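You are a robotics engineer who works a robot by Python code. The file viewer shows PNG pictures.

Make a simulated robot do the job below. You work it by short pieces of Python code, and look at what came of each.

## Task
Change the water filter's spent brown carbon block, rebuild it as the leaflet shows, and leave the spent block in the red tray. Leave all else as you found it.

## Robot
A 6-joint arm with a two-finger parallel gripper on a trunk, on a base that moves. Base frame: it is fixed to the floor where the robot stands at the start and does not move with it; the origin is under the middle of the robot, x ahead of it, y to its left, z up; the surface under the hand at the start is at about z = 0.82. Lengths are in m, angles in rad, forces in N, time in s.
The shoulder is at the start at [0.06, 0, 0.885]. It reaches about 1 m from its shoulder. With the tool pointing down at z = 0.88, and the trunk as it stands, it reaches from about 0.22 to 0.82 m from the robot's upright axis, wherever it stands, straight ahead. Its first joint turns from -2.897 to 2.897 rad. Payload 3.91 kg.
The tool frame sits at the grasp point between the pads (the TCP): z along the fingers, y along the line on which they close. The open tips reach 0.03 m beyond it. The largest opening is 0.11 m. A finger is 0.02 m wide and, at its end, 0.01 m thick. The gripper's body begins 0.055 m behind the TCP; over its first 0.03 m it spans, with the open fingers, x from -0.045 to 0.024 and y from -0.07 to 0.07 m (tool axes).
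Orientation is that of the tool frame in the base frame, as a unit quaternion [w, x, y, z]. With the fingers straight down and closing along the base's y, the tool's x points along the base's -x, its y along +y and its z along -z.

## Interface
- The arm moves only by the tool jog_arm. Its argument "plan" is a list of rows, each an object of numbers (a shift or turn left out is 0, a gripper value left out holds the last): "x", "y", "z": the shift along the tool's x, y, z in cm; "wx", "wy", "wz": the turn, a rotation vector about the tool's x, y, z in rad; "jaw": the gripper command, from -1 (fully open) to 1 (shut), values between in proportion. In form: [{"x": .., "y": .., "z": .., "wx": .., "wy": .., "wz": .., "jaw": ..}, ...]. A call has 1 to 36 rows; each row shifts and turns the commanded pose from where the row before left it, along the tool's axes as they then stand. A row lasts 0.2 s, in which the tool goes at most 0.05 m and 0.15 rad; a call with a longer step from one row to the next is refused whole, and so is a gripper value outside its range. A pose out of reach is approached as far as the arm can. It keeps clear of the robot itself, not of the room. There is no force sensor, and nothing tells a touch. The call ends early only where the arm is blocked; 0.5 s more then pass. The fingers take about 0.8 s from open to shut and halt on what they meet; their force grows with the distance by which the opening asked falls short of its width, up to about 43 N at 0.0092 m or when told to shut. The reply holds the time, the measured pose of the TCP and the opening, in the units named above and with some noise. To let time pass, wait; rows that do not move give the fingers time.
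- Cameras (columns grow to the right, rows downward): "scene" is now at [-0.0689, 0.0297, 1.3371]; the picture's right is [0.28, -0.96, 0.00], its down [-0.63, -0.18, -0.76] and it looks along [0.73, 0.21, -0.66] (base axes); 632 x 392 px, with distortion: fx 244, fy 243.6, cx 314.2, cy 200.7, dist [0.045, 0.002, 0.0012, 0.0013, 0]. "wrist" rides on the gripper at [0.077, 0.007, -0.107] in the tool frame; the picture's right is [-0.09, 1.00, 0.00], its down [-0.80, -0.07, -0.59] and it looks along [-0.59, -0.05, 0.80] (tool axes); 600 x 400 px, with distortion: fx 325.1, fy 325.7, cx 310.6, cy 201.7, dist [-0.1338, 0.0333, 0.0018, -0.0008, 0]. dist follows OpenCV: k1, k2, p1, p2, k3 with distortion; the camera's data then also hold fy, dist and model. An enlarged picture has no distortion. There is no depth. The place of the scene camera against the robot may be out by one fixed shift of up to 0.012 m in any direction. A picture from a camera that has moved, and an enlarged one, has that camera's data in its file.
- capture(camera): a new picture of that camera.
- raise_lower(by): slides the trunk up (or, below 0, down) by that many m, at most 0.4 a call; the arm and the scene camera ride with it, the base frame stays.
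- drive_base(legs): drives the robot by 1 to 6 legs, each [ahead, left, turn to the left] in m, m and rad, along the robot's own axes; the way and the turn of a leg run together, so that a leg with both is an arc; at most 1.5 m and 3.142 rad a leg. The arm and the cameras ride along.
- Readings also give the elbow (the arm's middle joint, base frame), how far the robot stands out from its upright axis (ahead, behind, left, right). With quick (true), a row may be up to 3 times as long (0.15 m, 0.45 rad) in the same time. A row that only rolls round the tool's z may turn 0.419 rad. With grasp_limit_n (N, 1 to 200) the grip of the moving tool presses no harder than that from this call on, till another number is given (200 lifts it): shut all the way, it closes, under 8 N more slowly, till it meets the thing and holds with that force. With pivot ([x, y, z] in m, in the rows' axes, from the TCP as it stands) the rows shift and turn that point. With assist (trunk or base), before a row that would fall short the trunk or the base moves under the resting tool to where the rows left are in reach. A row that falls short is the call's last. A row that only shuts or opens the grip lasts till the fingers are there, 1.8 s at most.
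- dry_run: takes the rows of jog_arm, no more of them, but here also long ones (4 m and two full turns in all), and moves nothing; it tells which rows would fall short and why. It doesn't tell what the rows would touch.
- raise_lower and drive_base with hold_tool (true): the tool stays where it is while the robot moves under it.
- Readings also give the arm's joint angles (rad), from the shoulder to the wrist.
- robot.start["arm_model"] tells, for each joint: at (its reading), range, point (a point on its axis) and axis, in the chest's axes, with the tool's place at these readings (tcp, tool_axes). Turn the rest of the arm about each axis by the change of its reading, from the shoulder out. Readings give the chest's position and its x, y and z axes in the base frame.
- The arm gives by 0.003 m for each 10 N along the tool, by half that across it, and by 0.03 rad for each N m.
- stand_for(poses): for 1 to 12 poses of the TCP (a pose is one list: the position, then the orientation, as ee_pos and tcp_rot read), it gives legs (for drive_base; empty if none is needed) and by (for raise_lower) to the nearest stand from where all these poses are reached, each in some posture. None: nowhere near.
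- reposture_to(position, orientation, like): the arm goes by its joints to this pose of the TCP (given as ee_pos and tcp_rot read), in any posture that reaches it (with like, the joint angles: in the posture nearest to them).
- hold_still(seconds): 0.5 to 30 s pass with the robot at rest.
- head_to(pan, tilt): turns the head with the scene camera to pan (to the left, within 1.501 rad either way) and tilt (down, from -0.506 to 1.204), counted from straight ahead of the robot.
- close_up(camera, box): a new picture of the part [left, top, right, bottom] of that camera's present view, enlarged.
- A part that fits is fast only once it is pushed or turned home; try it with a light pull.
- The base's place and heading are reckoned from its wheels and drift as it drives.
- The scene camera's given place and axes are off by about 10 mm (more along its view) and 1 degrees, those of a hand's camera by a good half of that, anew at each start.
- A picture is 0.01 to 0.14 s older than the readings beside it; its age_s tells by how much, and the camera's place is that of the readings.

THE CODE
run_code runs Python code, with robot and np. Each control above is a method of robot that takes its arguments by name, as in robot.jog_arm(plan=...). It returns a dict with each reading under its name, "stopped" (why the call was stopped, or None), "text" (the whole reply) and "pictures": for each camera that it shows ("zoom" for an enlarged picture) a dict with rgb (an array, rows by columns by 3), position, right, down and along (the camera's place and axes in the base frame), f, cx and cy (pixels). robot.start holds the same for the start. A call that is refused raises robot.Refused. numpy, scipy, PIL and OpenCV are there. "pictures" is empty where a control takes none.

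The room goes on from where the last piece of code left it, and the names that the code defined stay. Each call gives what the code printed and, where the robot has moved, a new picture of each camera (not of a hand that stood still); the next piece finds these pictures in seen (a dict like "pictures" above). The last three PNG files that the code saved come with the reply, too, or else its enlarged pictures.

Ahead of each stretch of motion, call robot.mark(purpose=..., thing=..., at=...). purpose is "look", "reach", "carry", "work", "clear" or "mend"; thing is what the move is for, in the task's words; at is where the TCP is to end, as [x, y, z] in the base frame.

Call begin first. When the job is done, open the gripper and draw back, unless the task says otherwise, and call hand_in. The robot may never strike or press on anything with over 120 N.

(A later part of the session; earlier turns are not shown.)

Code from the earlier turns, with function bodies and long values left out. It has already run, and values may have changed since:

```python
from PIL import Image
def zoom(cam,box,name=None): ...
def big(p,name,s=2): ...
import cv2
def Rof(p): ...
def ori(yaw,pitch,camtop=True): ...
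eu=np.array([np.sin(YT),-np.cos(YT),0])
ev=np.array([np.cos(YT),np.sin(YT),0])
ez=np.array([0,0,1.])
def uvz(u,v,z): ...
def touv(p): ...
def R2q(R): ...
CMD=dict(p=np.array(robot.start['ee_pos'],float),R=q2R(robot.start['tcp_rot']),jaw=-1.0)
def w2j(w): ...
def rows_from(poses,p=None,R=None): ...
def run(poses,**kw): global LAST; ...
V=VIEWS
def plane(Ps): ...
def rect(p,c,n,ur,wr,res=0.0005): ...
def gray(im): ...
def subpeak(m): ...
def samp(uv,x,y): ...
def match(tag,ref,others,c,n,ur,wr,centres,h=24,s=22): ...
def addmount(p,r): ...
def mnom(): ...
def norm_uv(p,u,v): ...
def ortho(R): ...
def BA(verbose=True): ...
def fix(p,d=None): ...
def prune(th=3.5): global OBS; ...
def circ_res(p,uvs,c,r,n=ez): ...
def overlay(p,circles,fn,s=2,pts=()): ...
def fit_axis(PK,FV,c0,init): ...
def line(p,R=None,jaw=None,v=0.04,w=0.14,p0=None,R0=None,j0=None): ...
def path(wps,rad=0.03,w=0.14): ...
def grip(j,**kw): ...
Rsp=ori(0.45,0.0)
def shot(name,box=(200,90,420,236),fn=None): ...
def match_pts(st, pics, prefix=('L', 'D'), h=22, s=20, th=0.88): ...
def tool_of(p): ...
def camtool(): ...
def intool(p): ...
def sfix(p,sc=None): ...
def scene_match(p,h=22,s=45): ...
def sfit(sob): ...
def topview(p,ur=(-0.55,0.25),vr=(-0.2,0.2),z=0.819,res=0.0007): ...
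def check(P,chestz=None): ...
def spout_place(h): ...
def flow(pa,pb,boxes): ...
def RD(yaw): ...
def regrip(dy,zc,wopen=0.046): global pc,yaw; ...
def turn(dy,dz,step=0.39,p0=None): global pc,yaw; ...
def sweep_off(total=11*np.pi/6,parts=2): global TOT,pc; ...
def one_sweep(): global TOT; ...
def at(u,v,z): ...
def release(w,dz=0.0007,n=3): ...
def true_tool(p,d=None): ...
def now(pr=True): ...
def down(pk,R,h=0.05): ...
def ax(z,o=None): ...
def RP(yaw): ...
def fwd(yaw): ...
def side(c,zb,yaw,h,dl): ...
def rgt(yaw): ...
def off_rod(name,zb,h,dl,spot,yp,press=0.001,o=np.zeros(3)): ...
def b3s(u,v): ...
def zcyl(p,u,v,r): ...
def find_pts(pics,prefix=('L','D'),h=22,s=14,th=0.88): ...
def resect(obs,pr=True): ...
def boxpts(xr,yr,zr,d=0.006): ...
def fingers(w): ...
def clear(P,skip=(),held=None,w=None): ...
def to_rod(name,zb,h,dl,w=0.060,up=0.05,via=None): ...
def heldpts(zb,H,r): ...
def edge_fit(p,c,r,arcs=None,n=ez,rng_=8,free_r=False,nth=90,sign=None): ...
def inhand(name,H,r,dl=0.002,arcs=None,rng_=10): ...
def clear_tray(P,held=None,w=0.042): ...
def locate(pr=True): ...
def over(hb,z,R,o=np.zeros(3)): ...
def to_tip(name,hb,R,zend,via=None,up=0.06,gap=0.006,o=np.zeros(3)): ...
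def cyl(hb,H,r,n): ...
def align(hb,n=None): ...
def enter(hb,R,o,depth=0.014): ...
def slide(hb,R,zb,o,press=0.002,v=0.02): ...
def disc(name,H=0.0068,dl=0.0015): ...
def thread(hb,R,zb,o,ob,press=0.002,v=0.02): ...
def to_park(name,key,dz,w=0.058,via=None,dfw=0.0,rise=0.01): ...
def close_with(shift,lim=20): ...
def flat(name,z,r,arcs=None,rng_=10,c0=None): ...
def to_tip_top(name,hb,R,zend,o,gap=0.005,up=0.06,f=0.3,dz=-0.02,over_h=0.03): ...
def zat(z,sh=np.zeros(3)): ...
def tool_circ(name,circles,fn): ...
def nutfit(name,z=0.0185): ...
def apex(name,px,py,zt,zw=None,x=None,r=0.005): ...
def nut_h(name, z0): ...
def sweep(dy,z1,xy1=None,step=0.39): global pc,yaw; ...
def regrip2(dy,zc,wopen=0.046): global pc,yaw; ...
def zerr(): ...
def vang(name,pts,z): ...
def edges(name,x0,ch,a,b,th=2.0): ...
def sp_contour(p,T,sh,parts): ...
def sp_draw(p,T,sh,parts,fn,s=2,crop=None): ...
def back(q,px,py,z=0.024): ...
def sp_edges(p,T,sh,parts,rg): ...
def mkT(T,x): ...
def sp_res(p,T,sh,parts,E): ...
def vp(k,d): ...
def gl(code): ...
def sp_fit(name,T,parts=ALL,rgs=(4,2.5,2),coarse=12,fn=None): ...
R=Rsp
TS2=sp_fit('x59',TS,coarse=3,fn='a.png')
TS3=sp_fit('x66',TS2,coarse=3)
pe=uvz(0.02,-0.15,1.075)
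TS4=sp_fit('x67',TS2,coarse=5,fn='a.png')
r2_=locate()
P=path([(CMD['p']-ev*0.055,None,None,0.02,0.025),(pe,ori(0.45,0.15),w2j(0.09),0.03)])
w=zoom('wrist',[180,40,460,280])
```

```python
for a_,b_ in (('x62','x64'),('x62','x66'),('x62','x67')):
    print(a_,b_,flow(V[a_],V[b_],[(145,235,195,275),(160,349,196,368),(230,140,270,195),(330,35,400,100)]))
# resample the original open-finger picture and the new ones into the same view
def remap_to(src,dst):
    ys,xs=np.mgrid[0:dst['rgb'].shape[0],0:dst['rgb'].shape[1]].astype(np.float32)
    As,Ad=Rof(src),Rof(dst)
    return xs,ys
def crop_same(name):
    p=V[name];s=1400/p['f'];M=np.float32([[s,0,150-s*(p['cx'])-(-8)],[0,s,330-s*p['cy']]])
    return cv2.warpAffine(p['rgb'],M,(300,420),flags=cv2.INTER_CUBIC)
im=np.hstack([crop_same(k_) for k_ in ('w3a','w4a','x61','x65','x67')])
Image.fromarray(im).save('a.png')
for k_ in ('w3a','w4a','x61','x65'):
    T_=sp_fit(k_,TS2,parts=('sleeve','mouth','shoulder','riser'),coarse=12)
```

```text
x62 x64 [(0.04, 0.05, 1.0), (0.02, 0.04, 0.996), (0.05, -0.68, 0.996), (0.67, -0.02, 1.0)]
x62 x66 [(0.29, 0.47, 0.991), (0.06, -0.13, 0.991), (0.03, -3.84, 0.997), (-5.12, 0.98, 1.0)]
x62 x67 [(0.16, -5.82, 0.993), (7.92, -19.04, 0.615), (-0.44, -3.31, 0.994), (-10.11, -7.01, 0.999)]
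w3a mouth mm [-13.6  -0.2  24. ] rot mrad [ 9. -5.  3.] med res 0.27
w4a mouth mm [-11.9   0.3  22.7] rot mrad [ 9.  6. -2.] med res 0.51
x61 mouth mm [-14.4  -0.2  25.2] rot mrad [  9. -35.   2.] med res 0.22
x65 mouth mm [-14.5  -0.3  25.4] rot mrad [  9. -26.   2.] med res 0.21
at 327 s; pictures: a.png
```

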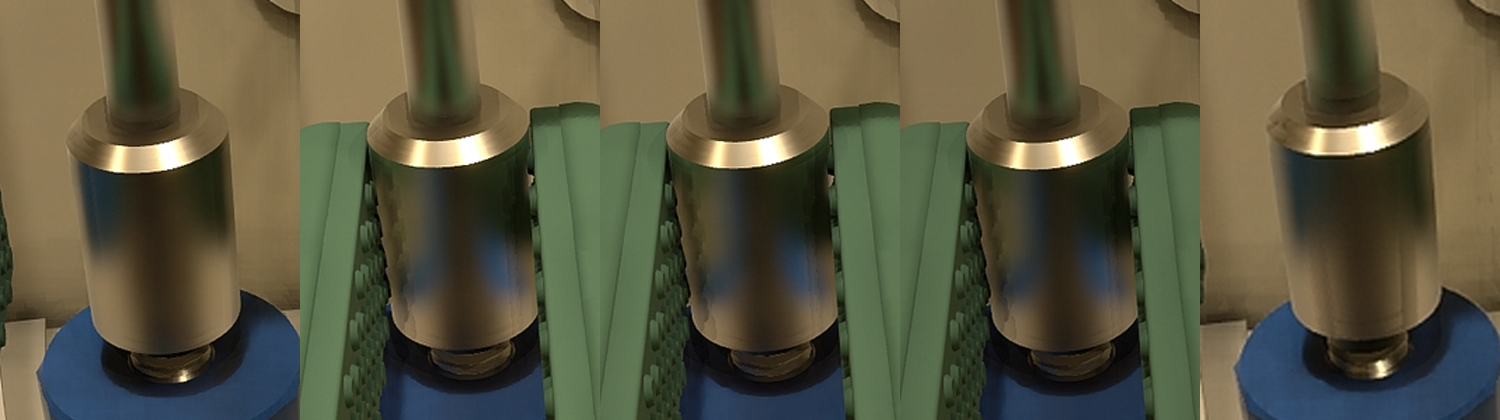

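```python
p=shot('x68',(255,65,335,155),'a.png')
p=shot('x69',(250,20,400,160))
r2_=locate()
Tw=(np.stack([ez,eu,ev],1),uvz(0.0001,-0.0003,1.033))
Tt=(r2_[1].T@Tw[0],r2_[1].T@(Tw[1]-r2_[0]))
pf=fix(V['x68'],r2_[2])
overlay(pf,[(uvz(0.0001,-0.0003,1.0318),0.009),(uvz(0.0001,-0.0003,1.0244),0.0054),(uvz(0.0001,-0.0003,1.0318+0.0242),0.009)],'b.png')
for k_ in ('w2a','w2b','w2c'): print(k_,V[k_]['f'],touv(V[k_]['tcp'][0]))
```

```text
17 d [ 0.1  0.5 -0.9 -0.6 -0.4 -0.4] res 0.6 true-cmd mm uvz [-0.2 -1.1  0.5] tilt [-2.1  0.4 -1.1]
w2a 1211.4 [ 0.0039 -0.1288  1.071 ]
w2b 1581.5 [ 0.0039 -0.1288  1.071 ]
w2c 1415.2 [ 0.0039 -0.1288  1.071 ]
at 327 s; pictures: a.png, b.png
```

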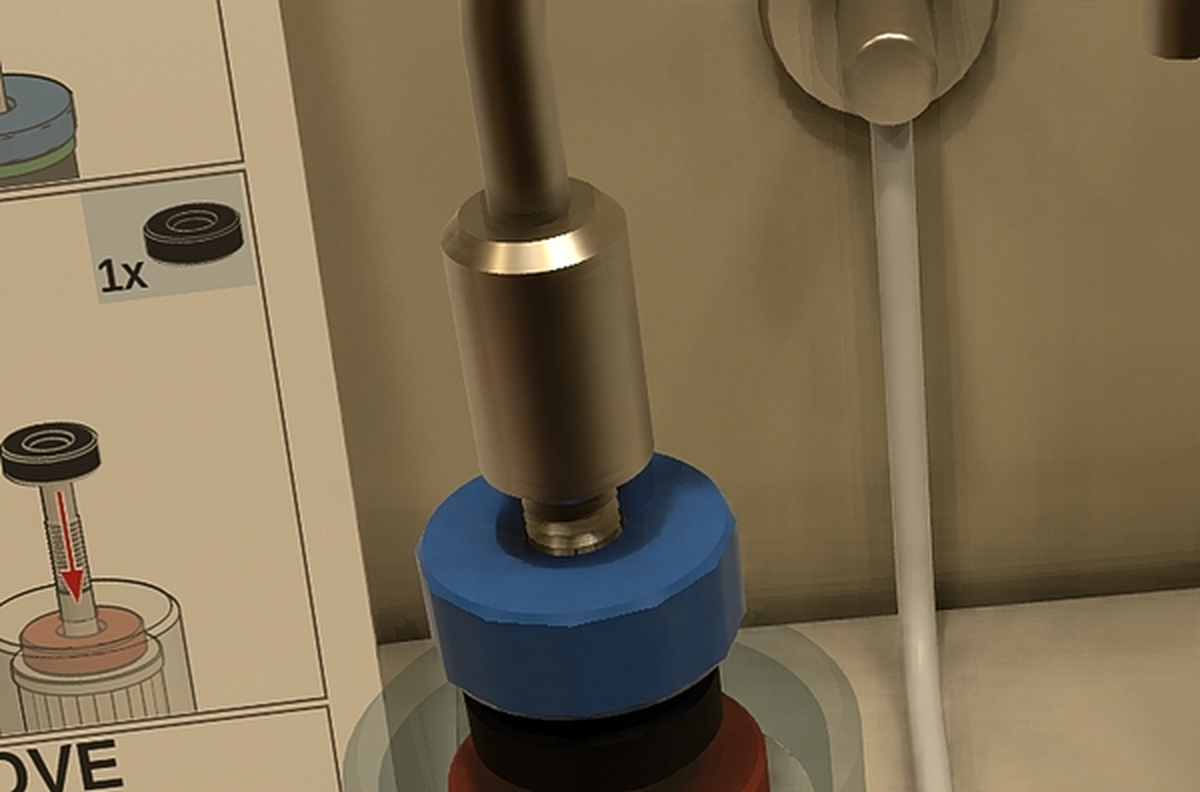

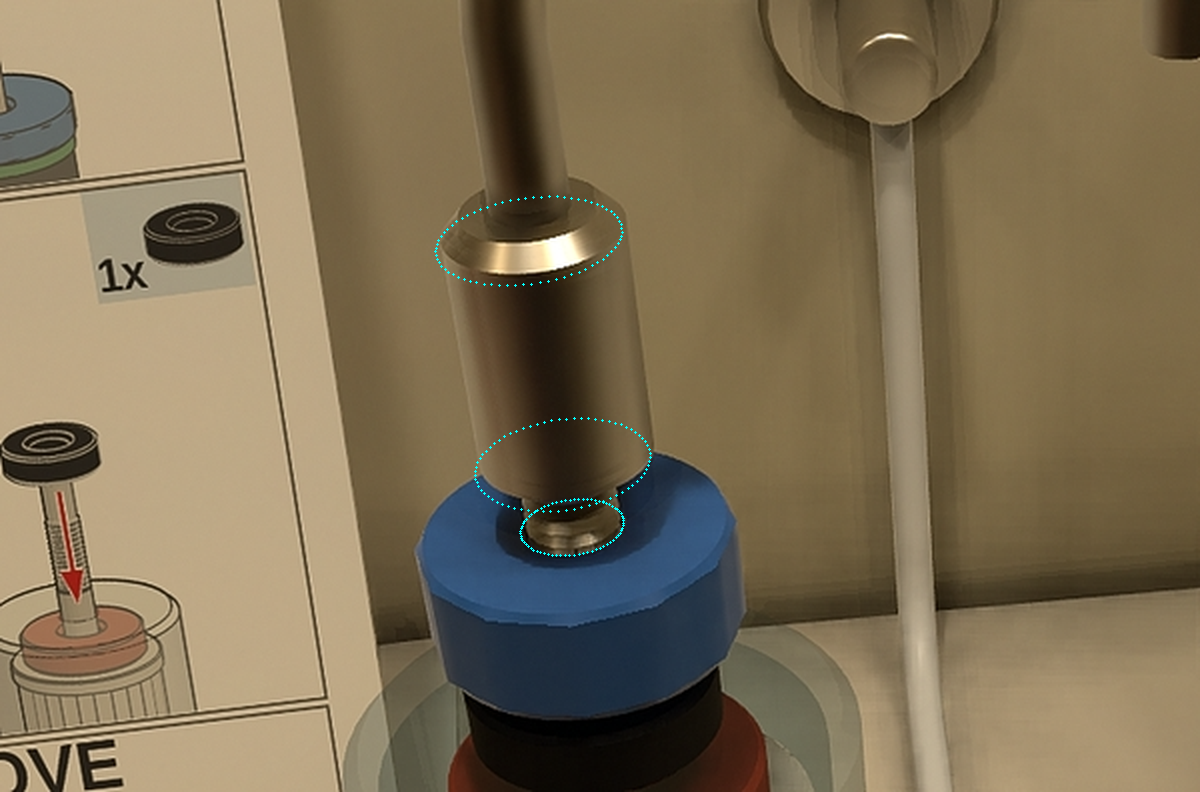

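```python
pg=zat(1.0450)
robot.mark(purpose='mend',thing='spout: grip it again, as it stands 1.3 mm above its seat',at=pg.tolist())
P=path([(pg-ev*0.05,Rsp,w2j(0.038),0.035,0.02),(pg-ev*0.01,None,None,0.015,0),(pg,None,None,0.005)])
check(P);clear(P)
run(P)
shot('x70',(260,40,480,230));TS4=sp_fit('x70',TS2,coarse=8,fn='a.png')
r2_=locate();print('mouth',touv(r2_[0]+r2_[1]@TS4[1]))
shot('x71',(220,100,410,226))
Image.fromarray(np.hstack([crop_same(k_) for k_ in ('w3a','x67','x71')])).save('b.png')
```

```text
rows 9 max step 0.19 min [0.12 0.03 2.16 1.99 0.98 0.33 0.  ] max [0.417 0.42  2.275 2.494 1.163 0.756 0.   ]
clear mm {'nut2': np.float64(10.6), 'rod': np.float64(13.9), 'washer2': np.float64(28.4)}
t 329.5 stopped None | tcp uvz [ 0.0001 -0.0236  1.0463] err mm [-1.5 -0.9  1.3] rot err mrad [-4.8  1.8  2.2] width 0.0381 q [0.124 0.412 2.162 2.484 1.101 0.332] chest z 0.9847
x70 mouth mm [-12.5  -0.1  23.6] rot mrad [12.  1.  7.] med res 0.25
15 d [-1.8 -0.8  0.5 -2.6  0.2 -2.1] res 0.5 true-cmd mm uvz [ 0.7 -2.1  0.7] tilt [-5.9  1.2  1.1]
mouth [ 0.0005 -0.0003  1.0331]
at 330 s; pictures: scene, wrist, a.png, b.png
```

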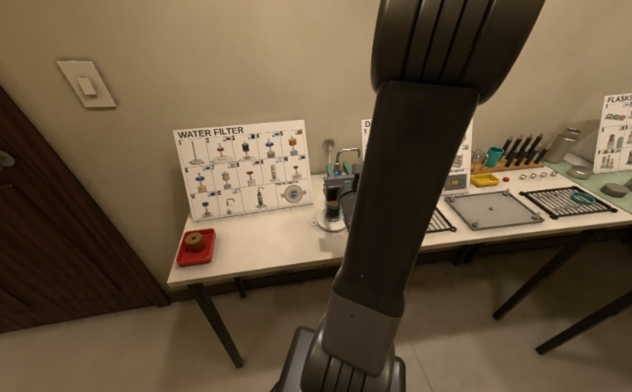

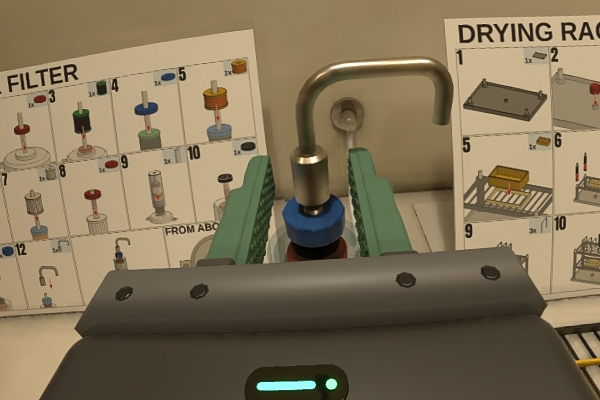

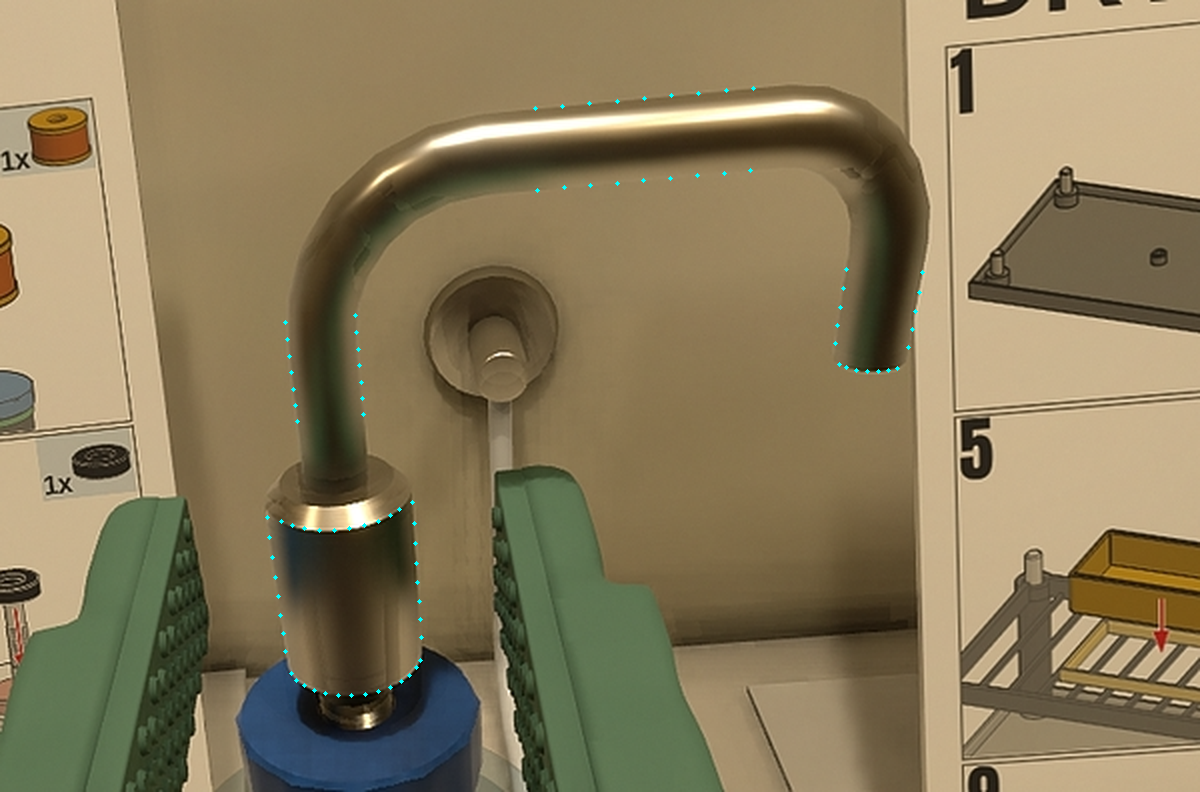

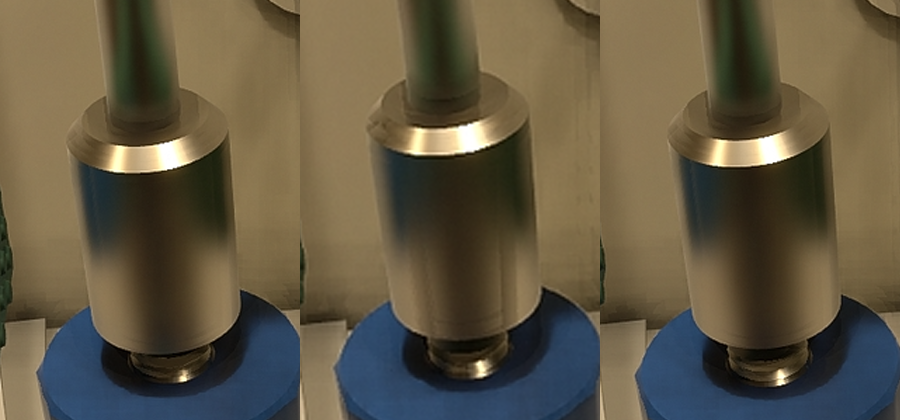

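```python
grip(1.0,grasp_limit_n=40)
robot.mark(purpose='mend',thing='spout: lift it clear and press it home again',at=zat(1.0436).tolist())
run(path([(zat(1.063),None,None,0.006)]))
shot('x72',(260,40,480,230));TS2=sp_fit('x72',TS2,coarse=4,fn='a.png')
r_=align(TS2[1],TS2[0][:,0])
shot('x73',(270,150,360,240),'b.png')
```

```text
t 330.5 stopped None | tcp uvz [ 0.     -0.0239  1.0463] err mm [-1.8 -1.   1.3] rot err mrad [-5.1  3.2  1.9] width 0.0168 q [0.122 0.412 2.162 2.485 1.098 0.332] chest z 0.9847
t 331.7 stopped None | tcp uvz [-0.0009 -0.0242  1.0647] err mm [-2.5 -0.3  1.7] rot err mrad [-4.8  1.8  2.2] width 0.0168 q [0.12  0.342 2.143 2.457 1.03  0.391] chest z 0.9847
x72 mouth mm [-12.6  -0.   23.1] rot mrad [12. -1.  6.] med res 0.24
13 d [-0.3  0.4 -0.7 -0.9 -0.3 -0.8] res 0.6 true-cmd mm uvz [ 0.7 -2.2  1.3] tilt [-6.4  3.6  1.8]
hole off axis: fwd -1.0 right 0.4 mm, gap 6.4 mm lean mrad [6.7 1.5]
at 332 s; pictures: scene, wrist, a.png, b.png
```

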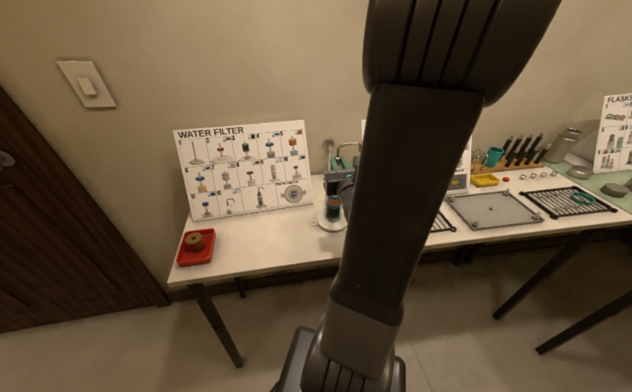

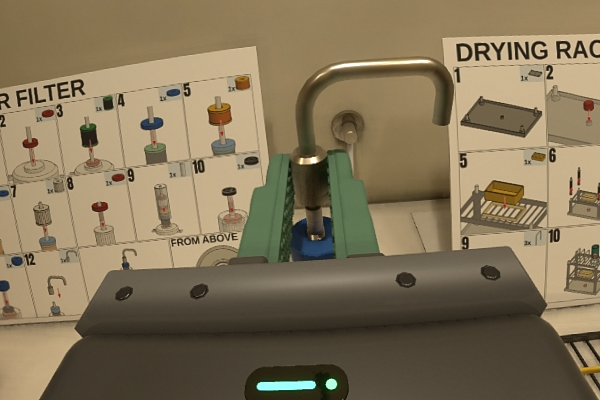

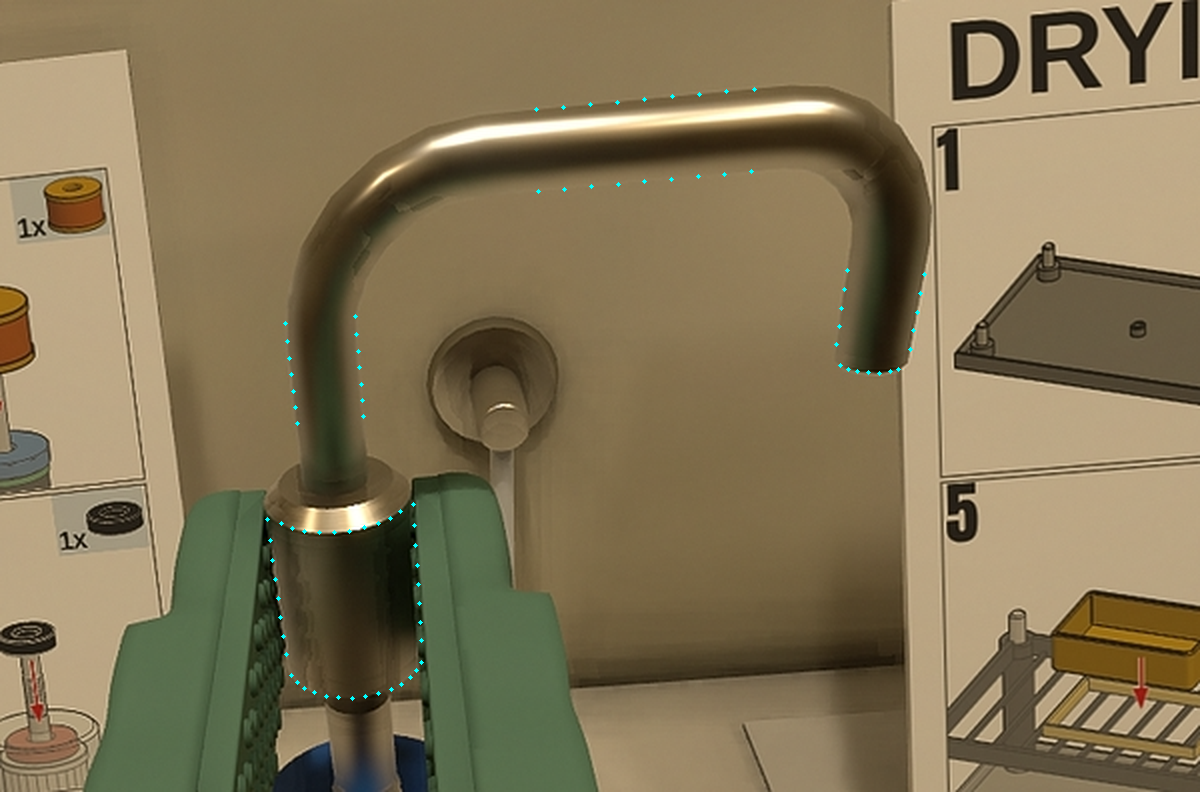

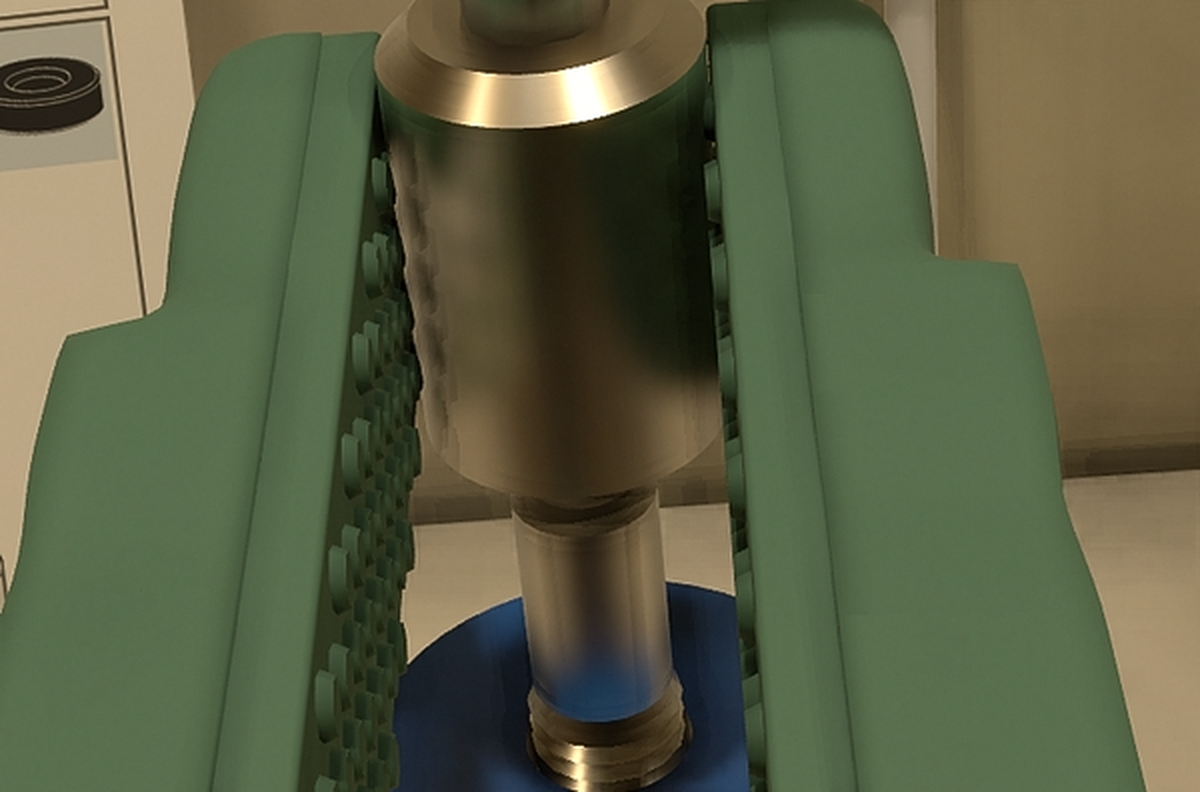

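```python
pa=CMD['p']-r_[0]*0.6
run(path([(zat(1.060),None,None,0.003,0),(zat(1.0397),None,None,0.003)]))
shot('x74',(220,100,410,226));shot('x75',(260,40,480,230));TS3=sp_fit('x75',TS2,coarse=3)
r2_=locate();print('mouth',touv(r2_[0]+r2_[1]@TS3[1]))
Image.fromarray(np.hstack([crop_same(k_) for k_ in ('w4a','x61','x74')])).save('a.png')
```

```text
t 333.5 stopped None | tcp uvz [-0.0001 -0.0233  1.0441] err mm [-1.6 -1.1  4.4] rot err mrad [-0.1 -5.8  2.2] width 0.0168 q [0.124 0.426 2.164 2.492 1.119 0.319] chest z 0.9849
x75 mouth mm [-12.4  -0.1  23. ] rot mrad [18. -3.  7.] med res 0.24
15 d [-0.4  0.3 -0.1 -0.9  1.1  0.4] res 0.5 true-cmd mm uvz [ 0.7 -2.2  4.5] tilt [-2.7 -4.   0.9]
mouth [ 0.0001 -0.0005  1.0319]
at 334 s; pictures: scene, wrist, a.png
```

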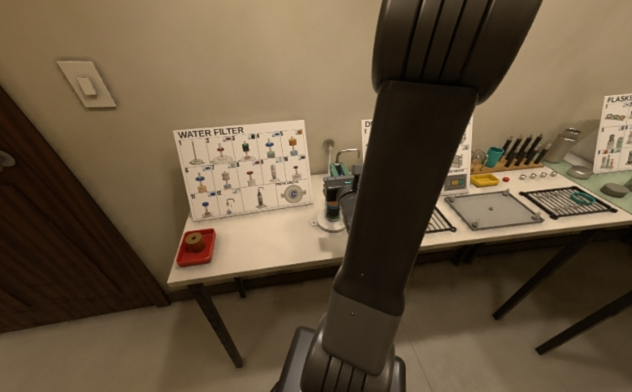

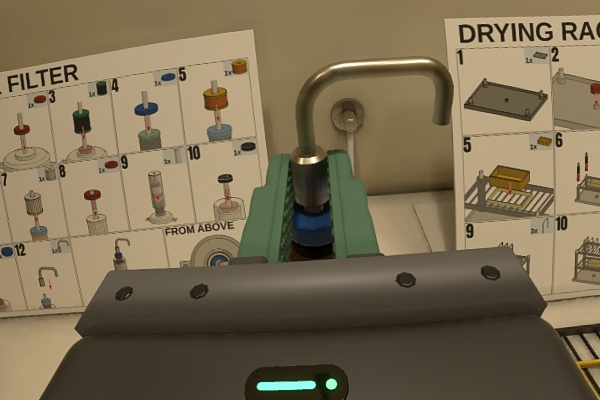

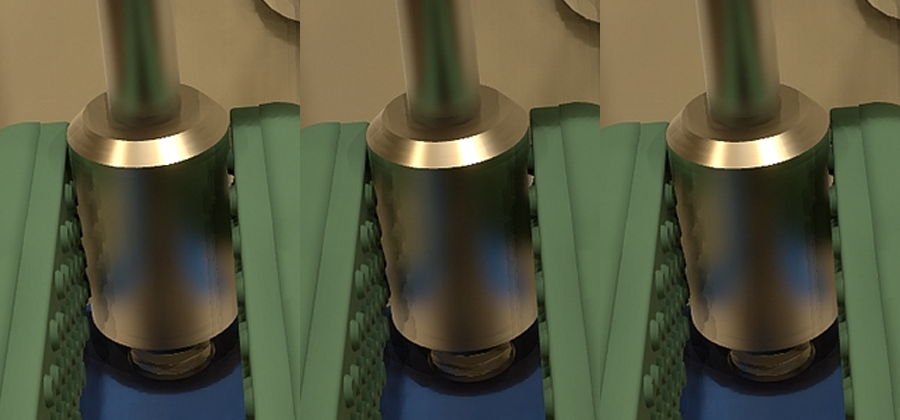

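```python
robot.mark(purpose='work',thing='spout: try it with a light pull',at=zat(1.044).tolist())
run([(zat(1.0422),R,None),(zat(1.0440),R,None),(zat(1.0440),R,None),(zat(1.0440),R,None)])
shot('x76',(220,100,410,226));shot('x77',(260,40,480,230));TS3=sp_fit('x77',TS2,coarse=3)
print(flow(V['x74'],V['x76'],[(225,150,335,215),(262,335,328,360),(345,5,455,110)]))
r2_=locate();print('mouth',touv(r2_[0]+r2_[1]@TS3[1]))
Image.fromarray(np.hstack([crop_same(k_) for k_ in ('w4a','x74','x76')])).save('a.png')
```

```text
t 334.4 stopped None | tcp uvz [-0.0002 -0.0232  1.0442] err mm [-1.6 -1.   0.2] rot err mrad [-3.1  0.7  0.5] width 0.0168 q [0.122 0.419 2.164 2.492 1.108 0.323] chest z 0.9846
x77 mouth mm [-12.4  -0.1  23. ] rot mrad [17. -1.  6.] med res 0.26
[(0.13, 0.2, 0.997), (0.1, 0.0, 0.996), (-0.91, -2.41, 0.993)]
15 d [ 0.8  0.3 -0.5  0.1  0.  -0.9] res 0.5 true-cmd mm uvz [ 0.6 -2.1  0.4] tilt [-3.9  0.1 -0.7]
mouth [ 0.0001 -0.0004  1.0319]
at 334 s; pictures: scene, wrist, a.png
```

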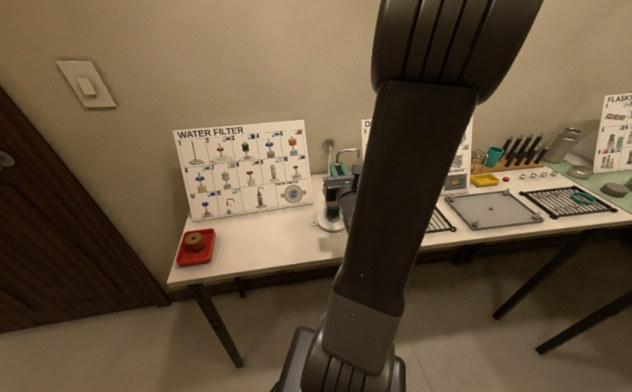

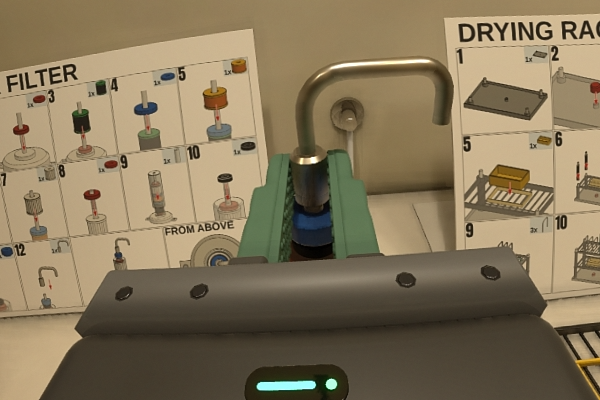

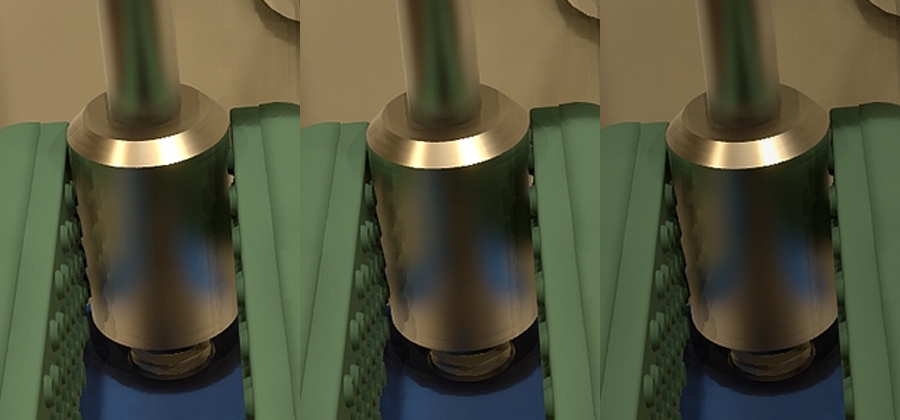

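```python
robot.mark(purpose='clear',thing='spout',at=pe.tolist())
run([(zat(1.0424),R,None)]+[(zat(1.0426),R,w2j(0.038))]*3)
shot('x78',(220,100,410,226));shot('x79',(260,40,480,230));TS4=sp_fit('x79',TS2,coarse=6)
r2_=locate();print('mouth',touv(r2_[0]+r2_[1]@TS4[1]),'outlet dir (u,v)',(r2_[1]@TS4[0][:,1])@eu,(r2_[1]@TS4[0][:,1])@ev)
Image.fromarray(np.hstack([crop_same(k_) for k_ in ('w3a','x71','x78')])).resize((1350,630),Image.LANCZOS).save('a.png')
```

```text
t 335.7 stopped None | tcp uvz [-0.0013 -0.0226  1.0441] err mm [-1.5  0.3  1.5] rot err mrad [-3.1  0.7  0.5] width 0.038 q [0.12  0.422 2.166 2.494 1.11  0.321] chest z 0.9847
x79 mouth mm [-11.5   0.6  23. ] rot mrad [14.  3.  4.] med res 0.22
15 d [-1.1  0.1 -0.6 -1.1  0.6 -0. ] res 0.6 true-cmd mm uvz [-0.1 -1.9  1. ] tilt [-4.   1.4 -0.4]
mouth [ 0.0002 -0.0002  1.032 ] outlet dir (u,v) 0.9999075915649657 0.013567579041529795
at 336 s; pictures: scene, wrist, a.png
```

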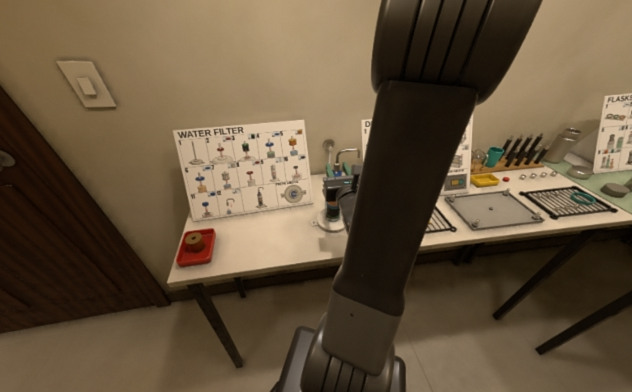

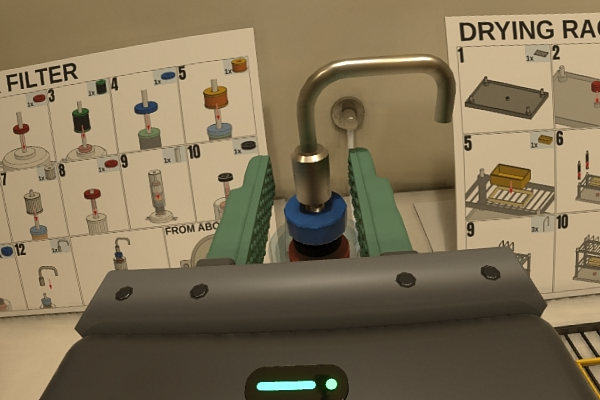

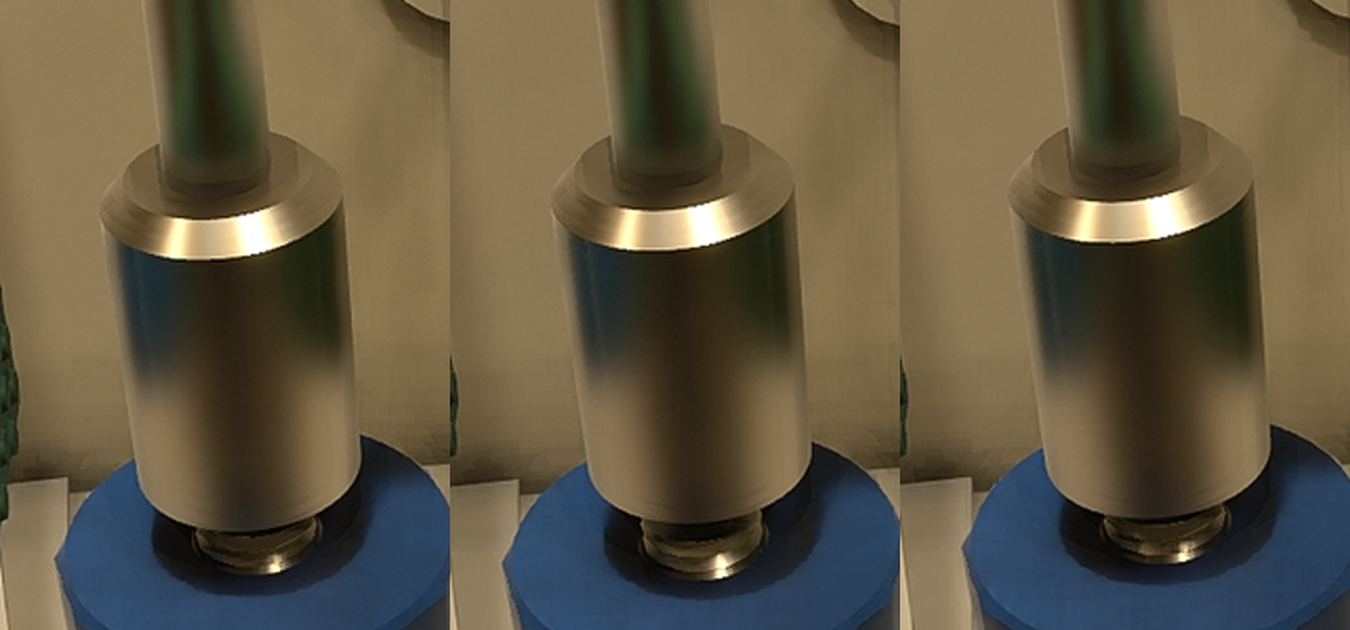

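```python
P=path([(CMD['p']-ev*0.055,None,None,0.02,0.025),(pe,ori(0.45,0.15),w2j(0.09),0.03)])
clear(P);run(P)
p=shot('x80',(255,65,335,155));r2_=locate();pf=fix(V['x80'],r2_[2])
overlay(pf,[(uvz(0.0002,-0.0003,1.0318),0.009),(uvz(0.0002,-0.0003,1.0244),0.0054),(uvz(0.0002,-0.0003,1.0318+0.0242),0.009)],'a.png')
w=zoom('wrist',[0,10,420,290]);big(w,'b.png')
s=zoom('scene',[160,205,250,285]);big(s,'c.png')
```

```text
clear mm {'nut2': np.float64(8.2), 'rod': np.float64(13.6), 'washer2': np.float64(26.0), 'stack': np.float64(32.6)}
t 338.3 stopped None | tcp uvz [ 0.0197 -0.1528  1.0751] err mm [-2.6 -0.9  0.1] rot err mrad [-3.2 -1.2 -0.7] width 0.0903 q [ 0.464 -0.045  2.258  1.869  0.96   0.881] chest z 0.9855
17 d [-0.6  0.1  0.3 -0.6 -0.8  0.3] res 0.5 true-cmd mm uvz [-0.4 -2.   0.1] tilt [-3.9 -2.5 -0.5]
at 338 s; pictures: scene, wrist, a.png, b.png, c.png
```

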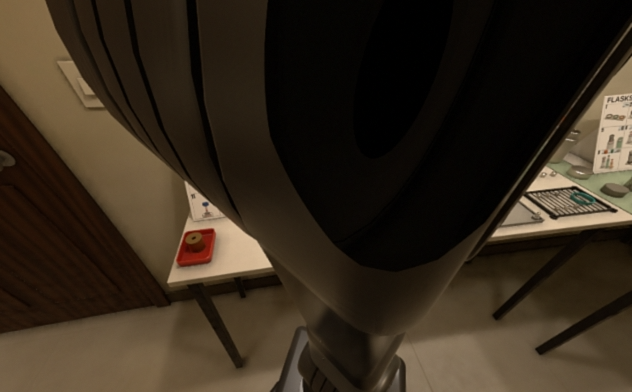

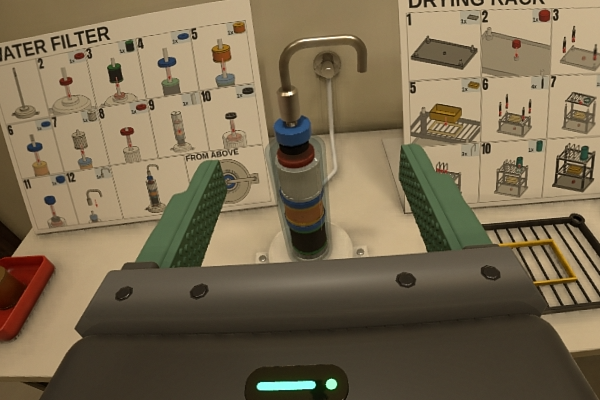

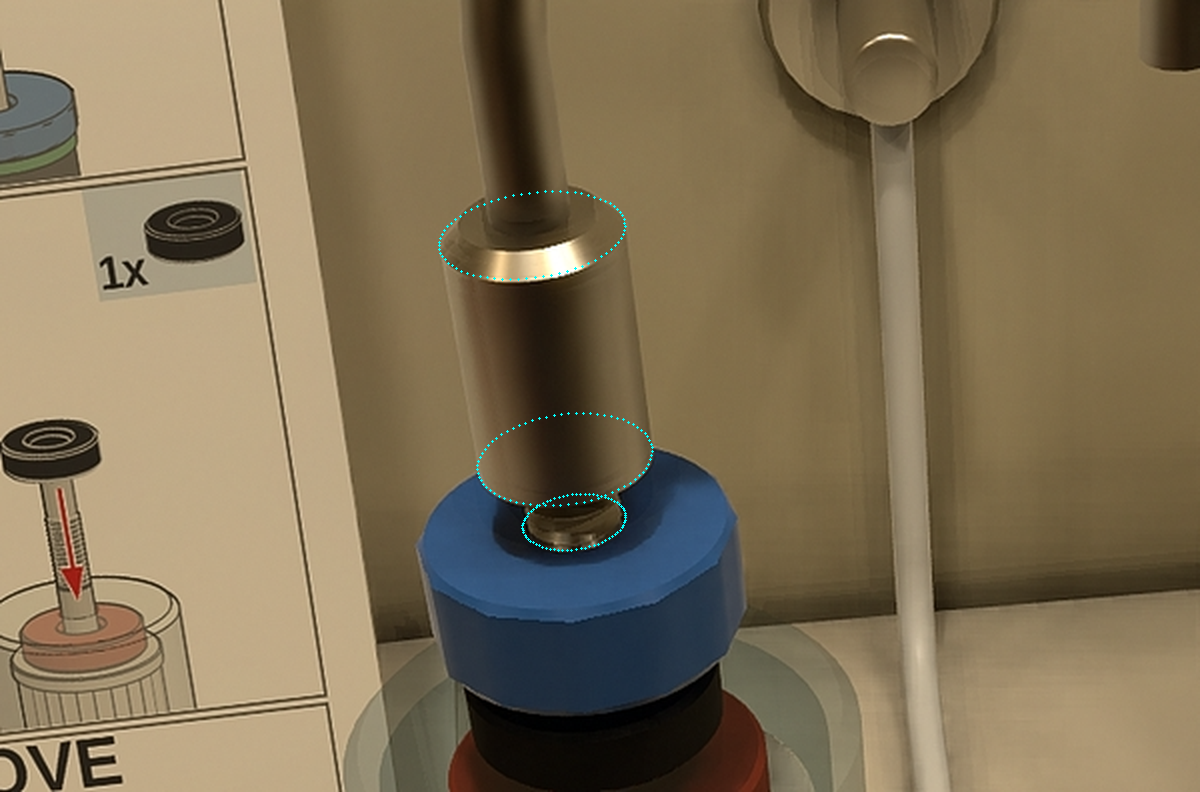

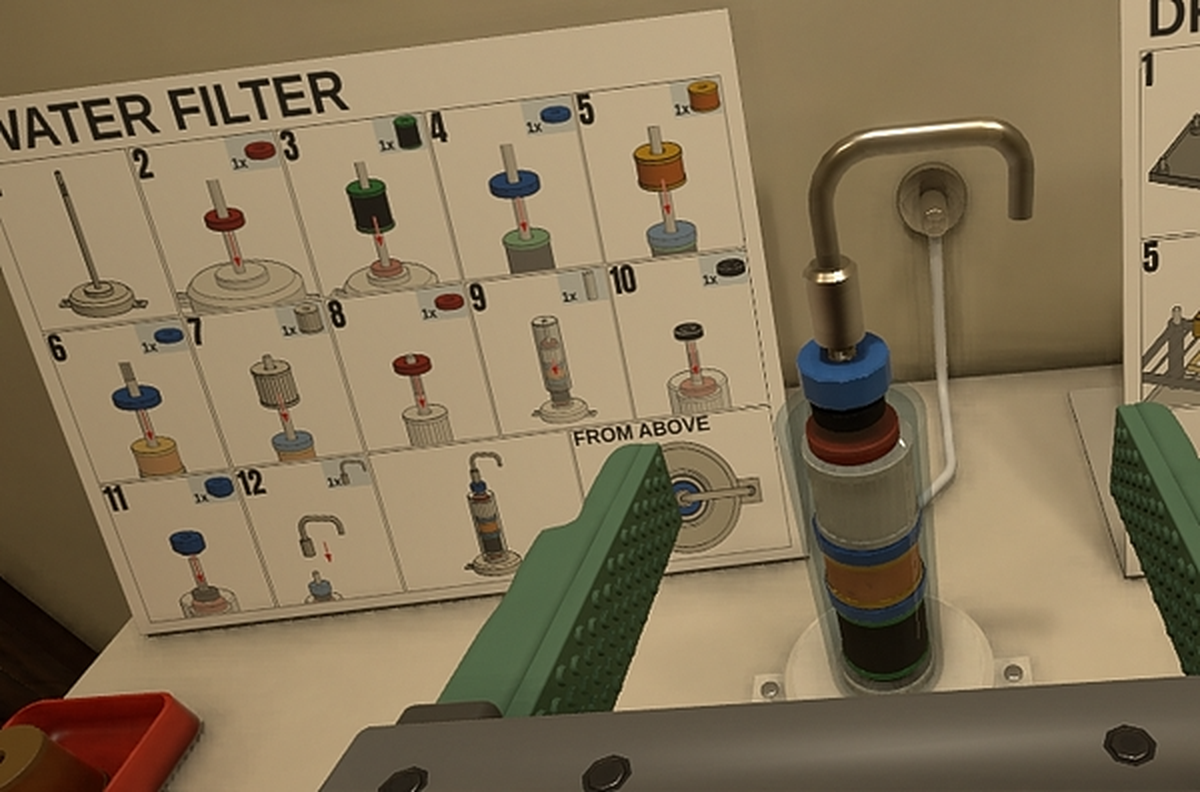

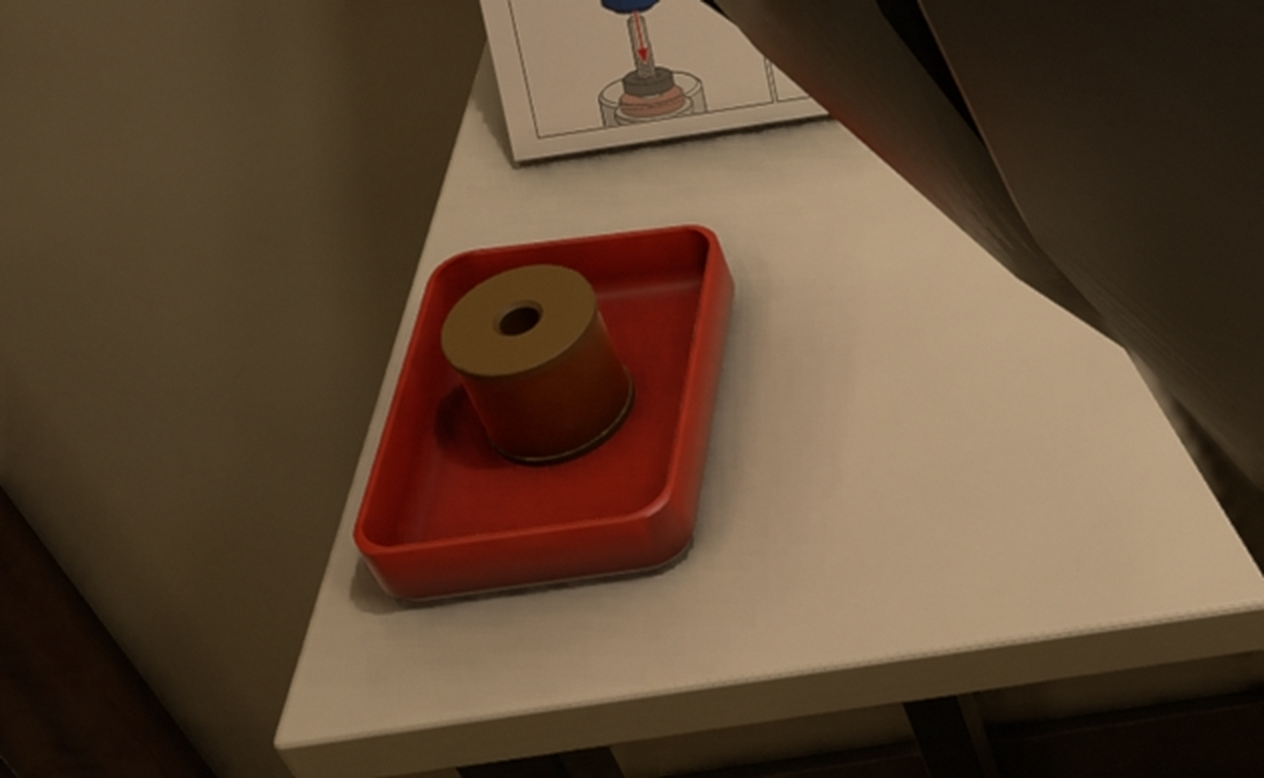

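Request:
hand_in()

```text
Handed in.
```

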